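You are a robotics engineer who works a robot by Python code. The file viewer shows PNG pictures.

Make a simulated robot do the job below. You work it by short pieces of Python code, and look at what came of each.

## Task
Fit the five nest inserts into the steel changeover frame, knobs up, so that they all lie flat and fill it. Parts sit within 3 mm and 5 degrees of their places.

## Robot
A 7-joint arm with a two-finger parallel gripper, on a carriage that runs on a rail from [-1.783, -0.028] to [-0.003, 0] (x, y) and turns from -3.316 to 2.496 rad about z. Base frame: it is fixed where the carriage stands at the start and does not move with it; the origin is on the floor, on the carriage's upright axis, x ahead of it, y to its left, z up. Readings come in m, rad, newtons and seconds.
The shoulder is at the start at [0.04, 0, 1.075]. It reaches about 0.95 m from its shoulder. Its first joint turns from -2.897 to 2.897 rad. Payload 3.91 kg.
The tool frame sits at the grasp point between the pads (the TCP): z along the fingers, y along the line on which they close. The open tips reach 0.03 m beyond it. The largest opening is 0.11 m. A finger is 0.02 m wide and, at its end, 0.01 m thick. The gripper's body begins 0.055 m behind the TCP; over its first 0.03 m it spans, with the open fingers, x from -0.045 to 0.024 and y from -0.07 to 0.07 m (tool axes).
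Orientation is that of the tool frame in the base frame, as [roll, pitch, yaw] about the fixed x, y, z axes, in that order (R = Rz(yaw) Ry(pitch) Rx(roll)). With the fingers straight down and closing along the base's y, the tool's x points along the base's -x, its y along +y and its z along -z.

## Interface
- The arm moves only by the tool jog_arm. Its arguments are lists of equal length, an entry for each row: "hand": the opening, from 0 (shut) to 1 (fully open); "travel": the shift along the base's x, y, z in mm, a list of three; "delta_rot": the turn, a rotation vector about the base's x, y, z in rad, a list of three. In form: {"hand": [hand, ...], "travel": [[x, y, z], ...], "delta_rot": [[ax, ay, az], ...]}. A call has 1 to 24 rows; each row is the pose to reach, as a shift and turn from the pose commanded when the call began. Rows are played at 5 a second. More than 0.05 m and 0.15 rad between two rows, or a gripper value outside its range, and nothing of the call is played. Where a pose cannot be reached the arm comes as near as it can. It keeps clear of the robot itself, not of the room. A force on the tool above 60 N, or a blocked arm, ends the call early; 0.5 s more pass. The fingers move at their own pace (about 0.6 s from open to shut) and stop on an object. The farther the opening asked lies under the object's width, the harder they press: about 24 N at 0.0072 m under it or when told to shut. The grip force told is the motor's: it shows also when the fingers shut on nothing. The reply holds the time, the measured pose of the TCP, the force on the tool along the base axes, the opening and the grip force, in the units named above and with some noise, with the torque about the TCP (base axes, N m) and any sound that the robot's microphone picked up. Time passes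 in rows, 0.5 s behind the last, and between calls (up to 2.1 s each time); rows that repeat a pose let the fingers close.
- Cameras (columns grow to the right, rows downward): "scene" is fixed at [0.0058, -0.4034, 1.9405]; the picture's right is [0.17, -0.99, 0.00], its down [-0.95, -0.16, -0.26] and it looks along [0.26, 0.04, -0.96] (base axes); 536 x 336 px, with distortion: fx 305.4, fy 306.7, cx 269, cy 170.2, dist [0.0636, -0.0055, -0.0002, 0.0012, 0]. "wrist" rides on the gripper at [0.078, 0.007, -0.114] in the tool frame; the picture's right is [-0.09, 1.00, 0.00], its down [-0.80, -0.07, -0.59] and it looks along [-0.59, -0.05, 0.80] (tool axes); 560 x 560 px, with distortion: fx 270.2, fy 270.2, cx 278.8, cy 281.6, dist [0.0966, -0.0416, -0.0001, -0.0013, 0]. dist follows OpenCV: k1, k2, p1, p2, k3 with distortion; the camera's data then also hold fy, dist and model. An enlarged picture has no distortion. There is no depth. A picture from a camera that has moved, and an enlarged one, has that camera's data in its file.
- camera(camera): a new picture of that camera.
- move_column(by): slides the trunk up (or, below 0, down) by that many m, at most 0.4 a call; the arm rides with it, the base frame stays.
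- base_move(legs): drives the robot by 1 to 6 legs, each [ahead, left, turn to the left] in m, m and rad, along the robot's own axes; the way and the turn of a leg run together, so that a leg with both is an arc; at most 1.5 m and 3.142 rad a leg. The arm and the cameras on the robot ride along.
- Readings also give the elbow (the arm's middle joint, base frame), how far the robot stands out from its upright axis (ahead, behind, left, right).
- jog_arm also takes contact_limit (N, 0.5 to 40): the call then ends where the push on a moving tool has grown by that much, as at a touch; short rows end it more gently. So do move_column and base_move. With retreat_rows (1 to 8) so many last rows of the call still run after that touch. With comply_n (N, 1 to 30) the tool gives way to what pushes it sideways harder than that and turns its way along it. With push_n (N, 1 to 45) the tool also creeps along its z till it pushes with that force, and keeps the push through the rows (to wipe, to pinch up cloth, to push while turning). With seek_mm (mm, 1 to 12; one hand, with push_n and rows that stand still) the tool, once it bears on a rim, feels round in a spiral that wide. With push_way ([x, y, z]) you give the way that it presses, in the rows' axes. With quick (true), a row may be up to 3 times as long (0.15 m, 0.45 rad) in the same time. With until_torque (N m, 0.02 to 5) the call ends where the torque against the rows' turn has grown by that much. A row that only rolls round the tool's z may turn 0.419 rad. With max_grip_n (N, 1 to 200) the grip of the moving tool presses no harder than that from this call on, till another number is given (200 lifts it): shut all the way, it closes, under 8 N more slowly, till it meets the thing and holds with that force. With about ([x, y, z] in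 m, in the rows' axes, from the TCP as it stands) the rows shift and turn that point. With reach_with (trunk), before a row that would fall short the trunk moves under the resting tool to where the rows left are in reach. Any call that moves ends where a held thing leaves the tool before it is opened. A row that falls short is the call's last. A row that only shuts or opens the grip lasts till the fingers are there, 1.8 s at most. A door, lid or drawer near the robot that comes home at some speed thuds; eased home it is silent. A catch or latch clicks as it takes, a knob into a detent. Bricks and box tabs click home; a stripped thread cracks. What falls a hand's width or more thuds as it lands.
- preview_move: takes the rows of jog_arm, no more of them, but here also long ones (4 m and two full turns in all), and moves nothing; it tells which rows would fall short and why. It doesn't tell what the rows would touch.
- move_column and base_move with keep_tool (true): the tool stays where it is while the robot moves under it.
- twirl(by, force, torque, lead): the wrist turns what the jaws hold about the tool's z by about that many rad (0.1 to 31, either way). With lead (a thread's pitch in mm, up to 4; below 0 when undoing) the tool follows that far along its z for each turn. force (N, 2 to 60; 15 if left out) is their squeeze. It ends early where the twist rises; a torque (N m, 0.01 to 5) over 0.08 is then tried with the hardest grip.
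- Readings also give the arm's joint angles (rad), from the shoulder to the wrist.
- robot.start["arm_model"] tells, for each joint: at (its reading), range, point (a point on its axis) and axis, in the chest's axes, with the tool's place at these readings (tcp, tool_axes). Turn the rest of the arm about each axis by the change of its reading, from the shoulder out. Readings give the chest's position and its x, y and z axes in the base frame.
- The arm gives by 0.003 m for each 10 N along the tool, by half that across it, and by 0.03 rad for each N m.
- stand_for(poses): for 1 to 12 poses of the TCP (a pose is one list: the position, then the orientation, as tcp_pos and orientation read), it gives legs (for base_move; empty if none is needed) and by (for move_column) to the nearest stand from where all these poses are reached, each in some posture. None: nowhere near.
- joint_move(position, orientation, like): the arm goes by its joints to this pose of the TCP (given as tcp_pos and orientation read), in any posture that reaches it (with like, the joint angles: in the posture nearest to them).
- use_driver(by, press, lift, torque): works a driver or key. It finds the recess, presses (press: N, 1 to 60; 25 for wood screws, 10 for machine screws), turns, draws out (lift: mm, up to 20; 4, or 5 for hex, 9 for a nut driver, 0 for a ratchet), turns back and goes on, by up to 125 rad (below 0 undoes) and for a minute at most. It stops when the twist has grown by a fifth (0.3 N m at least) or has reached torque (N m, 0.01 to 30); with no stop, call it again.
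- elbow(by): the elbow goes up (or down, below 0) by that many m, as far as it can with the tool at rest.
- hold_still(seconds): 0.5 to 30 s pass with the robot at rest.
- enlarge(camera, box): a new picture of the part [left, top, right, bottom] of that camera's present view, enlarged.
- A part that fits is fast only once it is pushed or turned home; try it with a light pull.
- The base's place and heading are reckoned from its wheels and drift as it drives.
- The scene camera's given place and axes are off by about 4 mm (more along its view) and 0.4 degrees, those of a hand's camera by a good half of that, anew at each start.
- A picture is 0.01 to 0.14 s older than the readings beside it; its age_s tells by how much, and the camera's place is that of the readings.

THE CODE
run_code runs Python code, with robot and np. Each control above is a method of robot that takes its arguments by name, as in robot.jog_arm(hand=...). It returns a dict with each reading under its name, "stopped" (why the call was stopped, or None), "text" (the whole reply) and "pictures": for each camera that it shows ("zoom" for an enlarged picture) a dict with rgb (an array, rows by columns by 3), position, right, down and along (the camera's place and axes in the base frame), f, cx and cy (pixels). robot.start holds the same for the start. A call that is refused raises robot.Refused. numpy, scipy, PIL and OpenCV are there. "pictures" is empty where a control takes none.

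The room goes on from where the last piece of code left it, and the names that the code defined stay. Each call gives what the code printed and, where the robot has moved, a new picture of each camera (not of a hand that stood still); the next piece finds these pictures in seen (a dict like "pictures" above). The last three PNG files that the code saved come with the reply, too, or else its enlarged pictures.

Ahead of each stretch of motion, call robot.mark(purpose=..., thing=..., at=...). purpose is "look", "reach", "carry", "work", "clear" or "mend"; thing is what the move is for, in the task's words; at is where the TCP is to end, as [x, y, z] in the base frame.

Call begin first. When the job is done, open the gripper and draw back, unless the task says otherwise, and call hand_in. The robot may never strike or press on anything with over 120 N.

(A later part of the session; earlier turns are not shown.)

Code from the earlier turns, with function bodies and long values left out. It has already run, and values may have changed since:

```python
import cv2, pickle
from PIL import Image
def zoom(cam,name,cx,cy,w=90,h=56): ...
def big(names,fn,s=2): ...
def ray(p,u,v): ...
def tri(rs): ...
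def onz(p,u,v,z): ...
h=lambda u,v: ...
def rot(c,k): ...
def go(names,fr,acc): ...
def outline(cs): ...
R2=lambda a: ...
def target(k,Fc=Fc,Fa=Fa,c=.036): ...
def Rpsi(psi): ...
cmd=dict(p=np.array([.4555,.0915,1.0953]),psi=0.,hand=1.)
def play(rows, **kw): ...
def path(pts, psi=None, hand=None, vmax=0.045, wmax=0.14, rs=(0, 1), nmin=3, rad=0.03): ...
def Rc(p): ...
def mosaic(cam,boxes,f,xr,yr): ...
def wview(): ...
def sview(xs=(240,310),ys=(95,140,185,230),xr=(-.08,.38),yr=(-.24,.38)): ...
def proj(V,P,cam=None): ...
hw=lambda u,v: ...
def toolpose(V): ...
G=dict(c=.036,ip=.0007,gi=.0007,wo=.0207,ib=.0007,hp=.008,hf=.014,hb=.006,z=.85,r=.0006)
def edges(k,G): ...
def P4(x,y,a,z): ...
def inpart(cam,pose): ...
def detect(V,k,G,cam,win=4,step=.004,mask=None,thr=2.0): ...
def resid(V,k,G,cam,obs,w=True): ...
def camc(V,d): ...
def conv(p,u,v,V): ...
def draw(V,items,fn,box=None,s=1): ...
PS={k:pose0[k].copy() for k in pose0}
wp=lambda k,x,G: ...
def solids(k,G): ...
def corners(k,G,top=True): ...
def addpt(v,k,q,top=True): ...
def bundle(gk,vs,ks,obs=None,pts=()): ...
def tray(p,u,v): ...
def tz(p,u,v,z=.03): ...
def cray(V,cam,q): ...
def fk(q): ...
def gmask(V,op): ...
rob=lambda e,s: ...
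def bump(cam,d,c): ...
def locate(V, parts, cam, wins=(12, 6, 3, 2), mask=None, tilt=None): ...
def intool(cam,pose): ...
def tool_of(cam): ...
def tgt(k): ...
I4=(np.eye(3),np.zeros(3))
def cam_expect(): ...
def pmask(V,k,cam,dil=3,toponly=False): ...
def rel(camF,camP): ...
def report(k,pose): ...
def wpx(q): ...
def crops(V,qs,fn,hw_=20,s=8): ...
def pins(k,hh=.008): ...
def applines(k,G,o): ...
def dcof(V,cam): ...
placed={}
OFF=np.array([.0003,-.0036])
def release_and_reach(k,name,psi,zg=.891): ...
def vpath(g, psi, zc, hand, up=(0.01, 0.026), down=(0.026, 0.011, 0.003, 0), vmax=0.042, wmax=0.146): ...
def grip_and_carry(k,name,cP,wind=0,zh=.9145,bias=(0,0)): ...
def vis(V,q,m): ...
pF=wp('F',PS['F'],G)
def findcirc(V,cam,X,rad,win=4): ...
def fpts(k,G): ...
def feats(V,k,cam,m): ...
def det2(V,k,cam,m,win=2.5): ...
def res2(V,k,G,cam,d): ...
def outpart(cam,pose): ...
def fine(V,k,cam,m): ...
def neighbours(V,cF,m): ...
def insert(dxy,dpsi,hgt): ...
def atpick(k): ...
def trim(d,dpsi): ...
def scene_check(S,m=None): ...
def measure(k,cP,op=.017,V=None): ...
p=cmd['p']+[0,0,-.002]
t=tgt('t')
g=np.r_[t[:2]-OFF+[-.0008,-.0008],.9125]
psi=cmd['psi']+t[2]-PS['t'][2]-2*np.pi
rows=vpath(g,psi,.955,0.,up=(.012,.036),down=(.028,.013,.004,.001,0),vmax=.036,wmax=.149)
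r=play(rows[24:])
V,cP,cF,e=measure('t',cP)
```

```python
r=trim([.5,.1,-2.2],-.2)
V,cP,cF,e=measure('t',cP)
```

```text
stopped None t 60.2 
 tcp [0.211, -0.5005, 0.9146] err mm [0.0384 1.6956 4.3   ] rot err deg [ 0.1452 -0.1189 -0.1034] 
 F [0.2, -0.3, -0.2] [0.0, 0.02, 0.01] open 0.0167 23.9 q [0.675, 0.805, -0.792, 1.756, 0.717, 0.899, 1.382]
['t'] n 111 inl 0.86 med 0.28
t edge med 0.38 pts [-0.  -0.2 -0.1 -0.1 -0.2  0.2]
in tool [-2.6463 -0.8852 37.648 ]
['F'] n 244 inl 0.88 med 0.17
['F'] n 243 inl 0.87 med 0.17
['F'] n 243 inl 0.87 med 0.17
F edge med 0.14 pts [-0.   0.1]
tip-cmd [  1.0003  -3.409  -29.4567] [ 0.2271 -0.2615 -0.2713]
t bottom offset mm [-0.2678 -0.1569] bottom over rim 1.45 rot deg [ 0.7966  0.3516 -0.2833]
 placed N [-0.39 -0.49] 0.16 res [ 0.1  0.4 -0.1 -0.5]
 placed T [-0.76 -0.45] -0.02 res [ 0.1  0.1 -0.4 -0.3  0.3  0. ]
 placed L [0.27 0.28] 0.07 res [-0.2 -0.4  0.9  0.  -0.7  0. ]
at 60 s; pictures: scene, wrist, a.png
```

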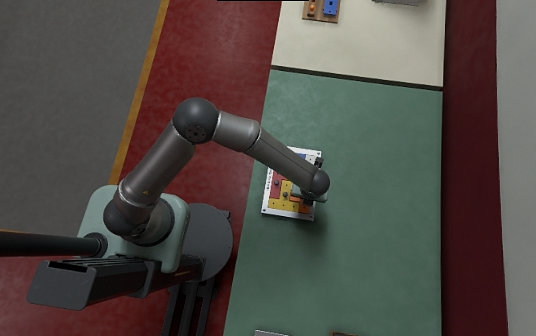

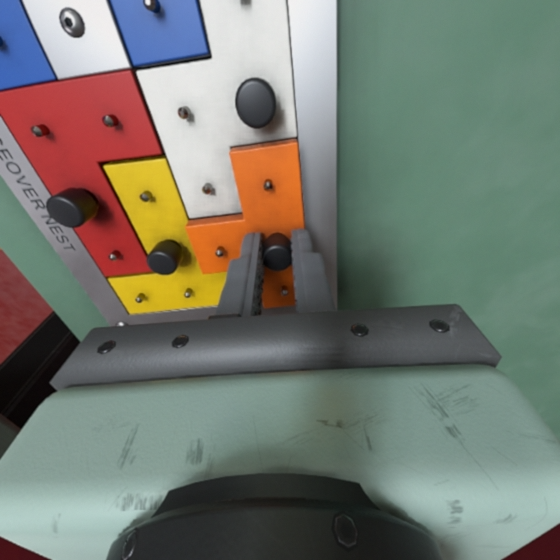

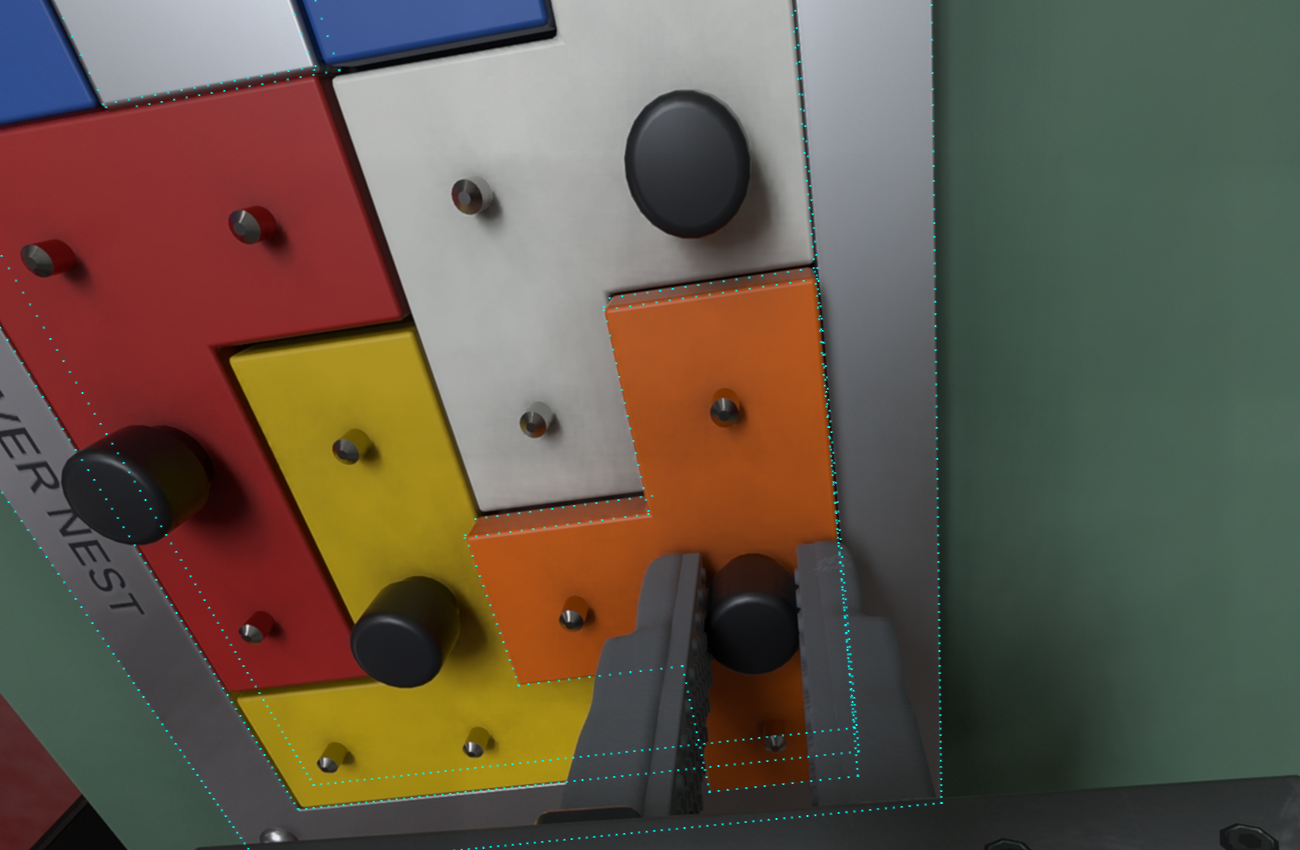

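```python
r=insert([0,-.1],.1,e[2])
if r['stopped']:cmd['p'][2]=r['tcp_pos'][2]-.003
V,cP,cF,e=measure('t',cP)
```

```text
stopped stopped in row 7: the force on the tool changed by as much as was asked; the commanded pose now lies on the row's line, as far along as the tool got t 62.4 
 tcp [0.2112, -0.5004, 0.9034] err mm [0.2384 1.8956 5.0532] rot err deg [ 0.0307 -0.1155 -0.2035] 
 F [0.7, -0.1, 0.3] [-0.04, 0.0, 0.01] open 0.0167 24.0 q [0.686, 0.82, -0.778, 1.756, 0.731, 0.883, 1.374]
['t'] n 85 inl 0.84 med 0.29
t edge med 0.81 pts [ 4.  -0.   0.1  0.  -0.4  0.1]
in tool [-1.3127 -0.5547 36.6971]
['F'] n 191 inl 0.84 med 0.2
['F'] n 193 inl 0.88 med 0.21
['F'] n 175 inl 0.9 med 0.23
F edge med 0.15 pts [-0.  0.]
tip-cmd [  1.2419  -3.7969 -29.8886] [ 0.1385 -0.2363 -0.373 ]
t bottom offset mm [ 0.9872 -0.679 ] bottom over rim -7.9 rot deg [3.0696 2.3    0.1186]
 placed N [ 0.22 -0.69] -0.12 res [ 0.   0.2 -0.  -0.3]
 placed T [-0.73 -0.41] -0.01 res [ 0.1  0.2 -0.4 -0.3  0.3  0. ]
 placed L [0.3  0.22] 0.1 res [-0.3 -0.3  0.8  0.1 -0.6 -0. ]
at 62 s; pictures: scene, wrist, a.png
```

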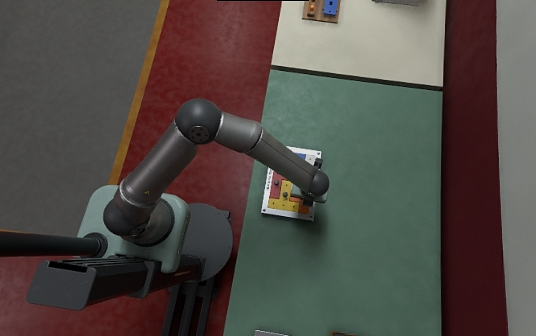

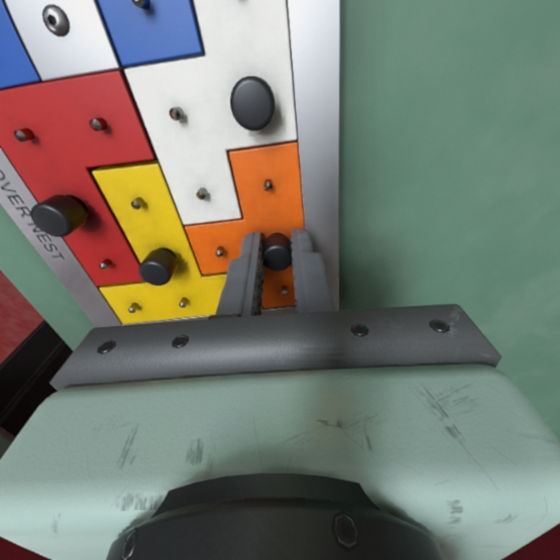

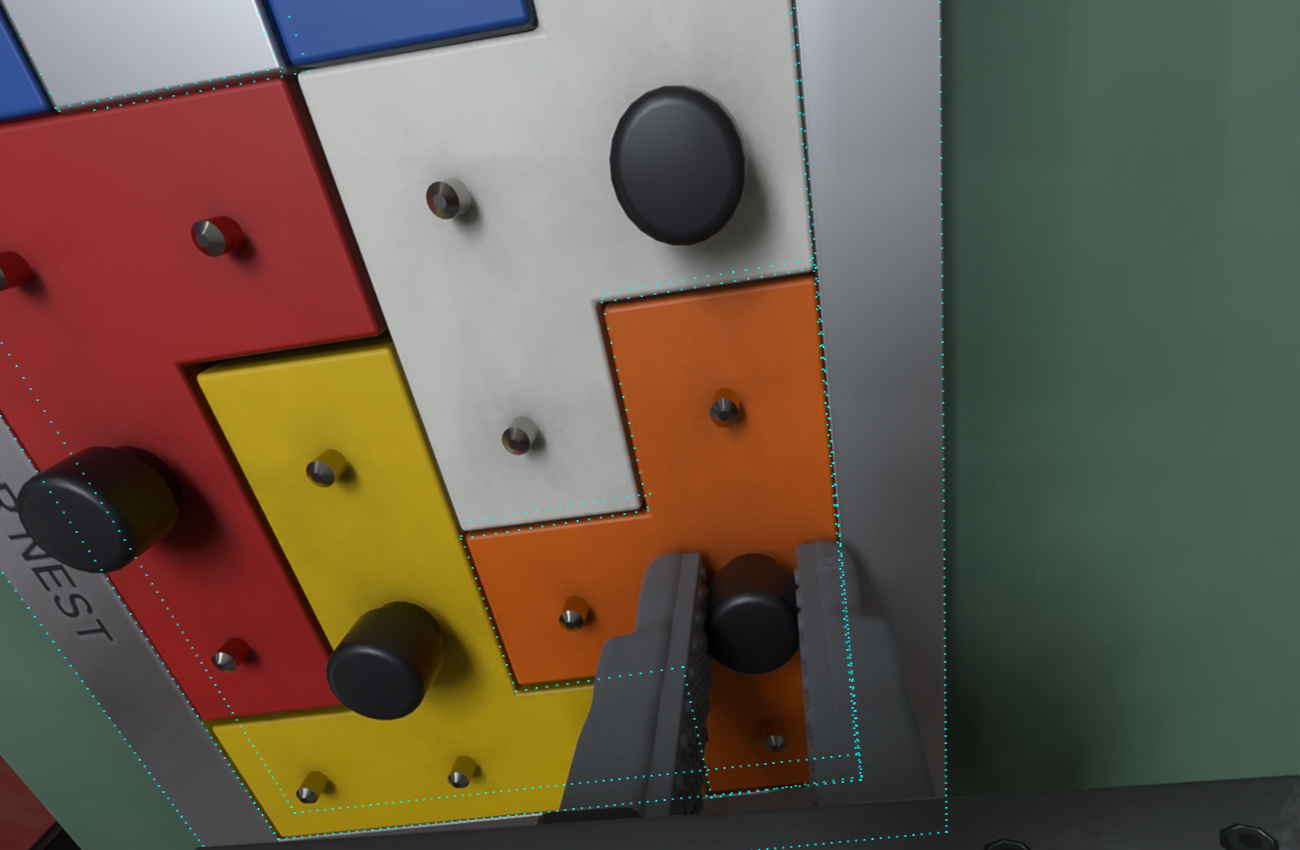

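```python
placed['t']=P4(*tgt('t'),G['z']+G['hf'])
g=np.array([.29,-.31,1.02])
robot.mark(purpose='clear',thing='orange nest insert',at=g.tolist())
play([(cmd['p'],cmd['psi'],.27)])
p0=cmd['p'].copy();rows=[(p0+[0,0,u],cmd['psi'],.27) for u in (.012,.032)];cmd['p']=rows[-1][0]
more=path([np.r_[p0[:2],.985],g],hand=1.);cmd['p']=p0
rows+=[(p,s,.27 if p[2]<.975 else 1.) for p,s,_ in more]
r=play(rows)
S2=sview(xs=(248,),ys=(135,172),xr=(-.05,.2),yr=(-.1,.18));Image.fromarray(cv2.resize(S2['rgb'],None,fx=2,fy=2,interpolation=cv2.INTER_CUBIC)).save('b.png')
scene_check(S2)
V=wview();V['mask']=gmask(V,.11)
cF,_=locate(V,{'F':pF},cam_expect(),wins=(12,8,5,3));cF=outpart(fine(V,'F',inpart(cF,pF),V['mask']),pF);neighbours(V,cF,V['mask'])
Image.fromarray(V['rgb'][200:950,750:]).save('a.png')
```

```text
stopped None t 63.0 
 tcp [0.2112, -0.5004, 0.9034] err mm [0.2384 1.8956 3.    ] rot err deg [ 0.0307 -0.1155 -0.2035] 
 F [1.2, 0.7, 1.2] [-0.01, 0.01, -0.01] open 0.0298 0.1 q [0.686, 0.82, -0.778, 1.756, 0.731, 0.881, 1.374]
stopped None t 65.2 
 tcp [0.2884, -0.3109, 1.0236] err mm [-1.6 -0.9  3.6] rot err deg [-0.2156 -0.3377 -0.2614] 
 F [0.9, -0.4, 0.7] [0.03, 0.0, 0.0] open 0.1097 0.1 q [-0.054, 0.337, -1.094, 2.131, 0.393, 0.883, 1.901]
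frame [ 0.589  -0.1032  0.4463 -1.8566] [ 0.1  0.3 -0.2 -0.   0.1  0.  -0.1 -0.3  0.2 -0.1]
U [0.37 0.03] 0.31 res [ 0.2  0.1  0.1 -0.  -0.1  0.1 -0.2 -0.2]
N [ 0.35 -0.45] -0.16 res [-0.  -0.  -0.1  0.2  0.   0.   0.1 -0.2]
T [-0.88 -0.11] -0.23 res [-0.   0.3  0.1 -0.1 -0.3 -0.1  0.1  0. ]
L [0.44 0.64] 0.03 res [ 0.1 -0.3  0.   0.1 -0.2  0.1]
t [ 0.23 -0.45] -0.09 res [-0.1 -0.3 -0.1  0.2  0.2  0.1]
['F'] n 639 inl 0.6 med 0.38
F edge med 0.19 pts [-0.2  0.2 -0.  -0.  -0.  -0.1  0.2  0. ]
 placed U [0.12 0.55] -0.25 res [-1.1  0.6 -2.1 -0.3  1.7 -2.9  1.3  3.7]
 placed N [-0.39  1.06] -0.65 res [ 0.6 -0.2 -0.4 -0.1  0.4  0.2 -0.7  0.3]
 placed T [1.7  0.58] 1.22 res [ 0.5 -0.6 -3.  -1.   2.5  1.7]
 placed L [0.7  0.73] -0.26 res [-0.   2.5  0.3 -1.3 -0.2 -0.6]
 placed t [1.37 1.32] 0.56 res [-0.6 -0.1 -0.2 -0.5  0.7  0.6]
at 65 s; pictures: scene, wrist, b.png, a.png
```

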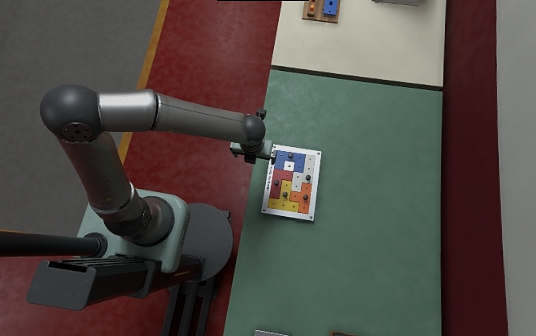

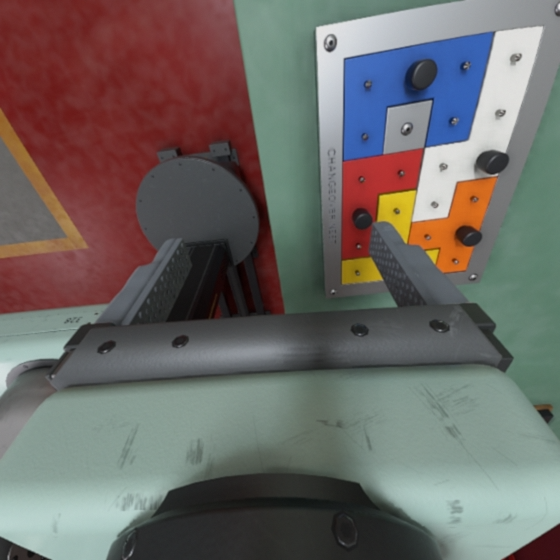

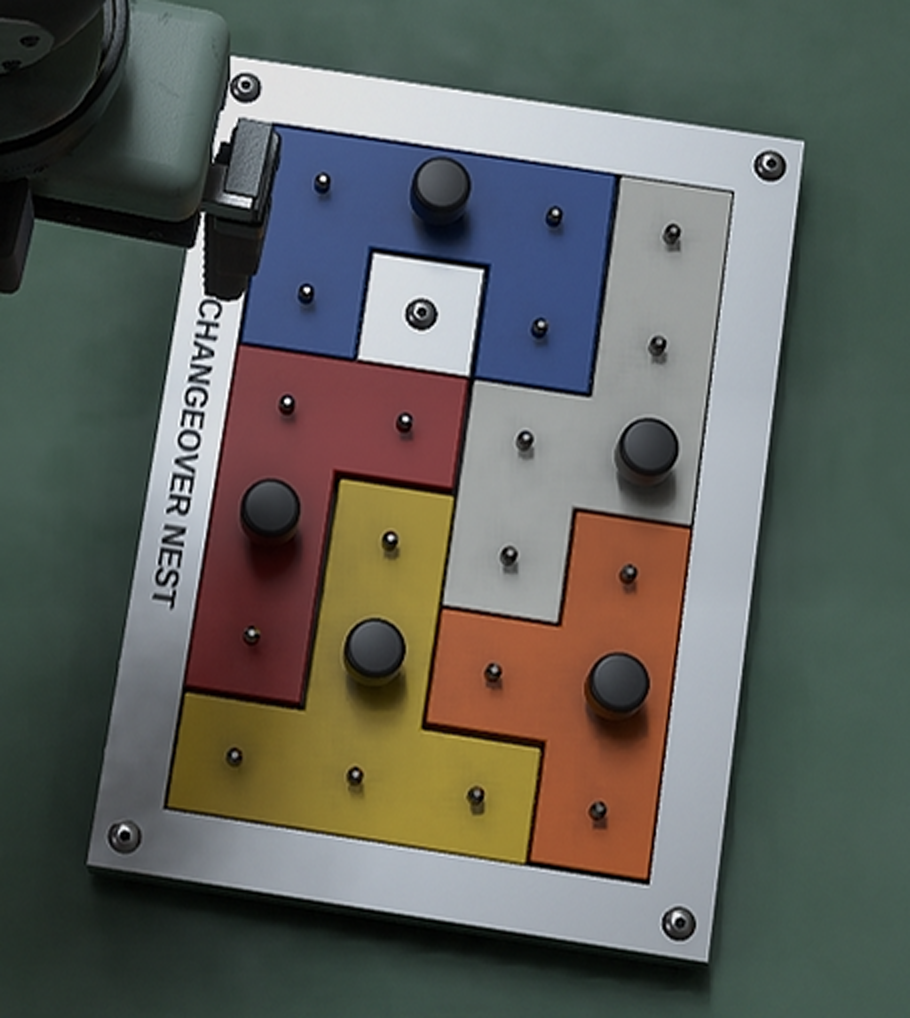

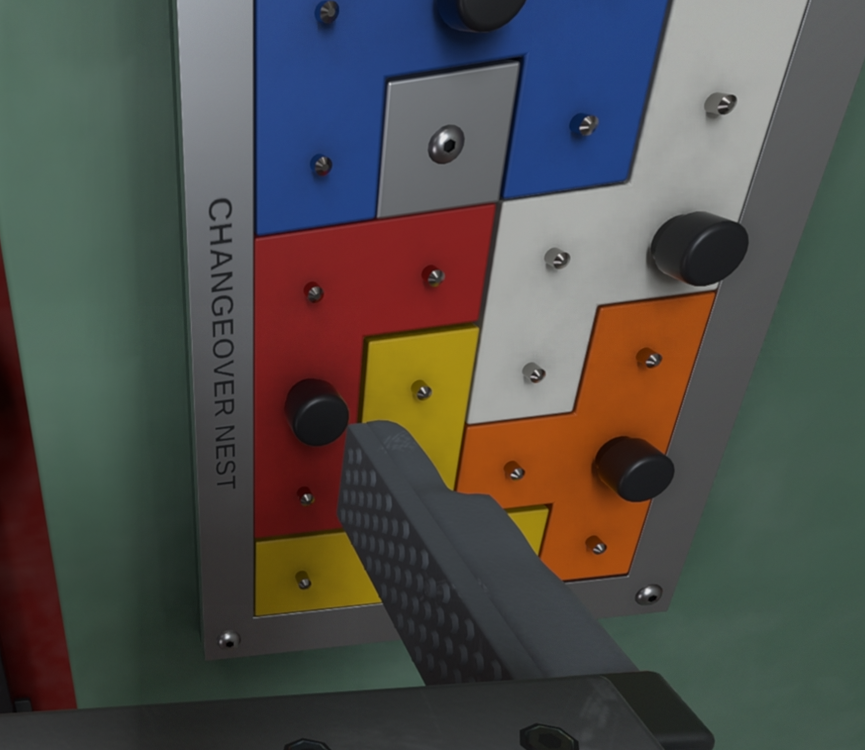

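Request:
hand_in()

```text
Handed in.
```

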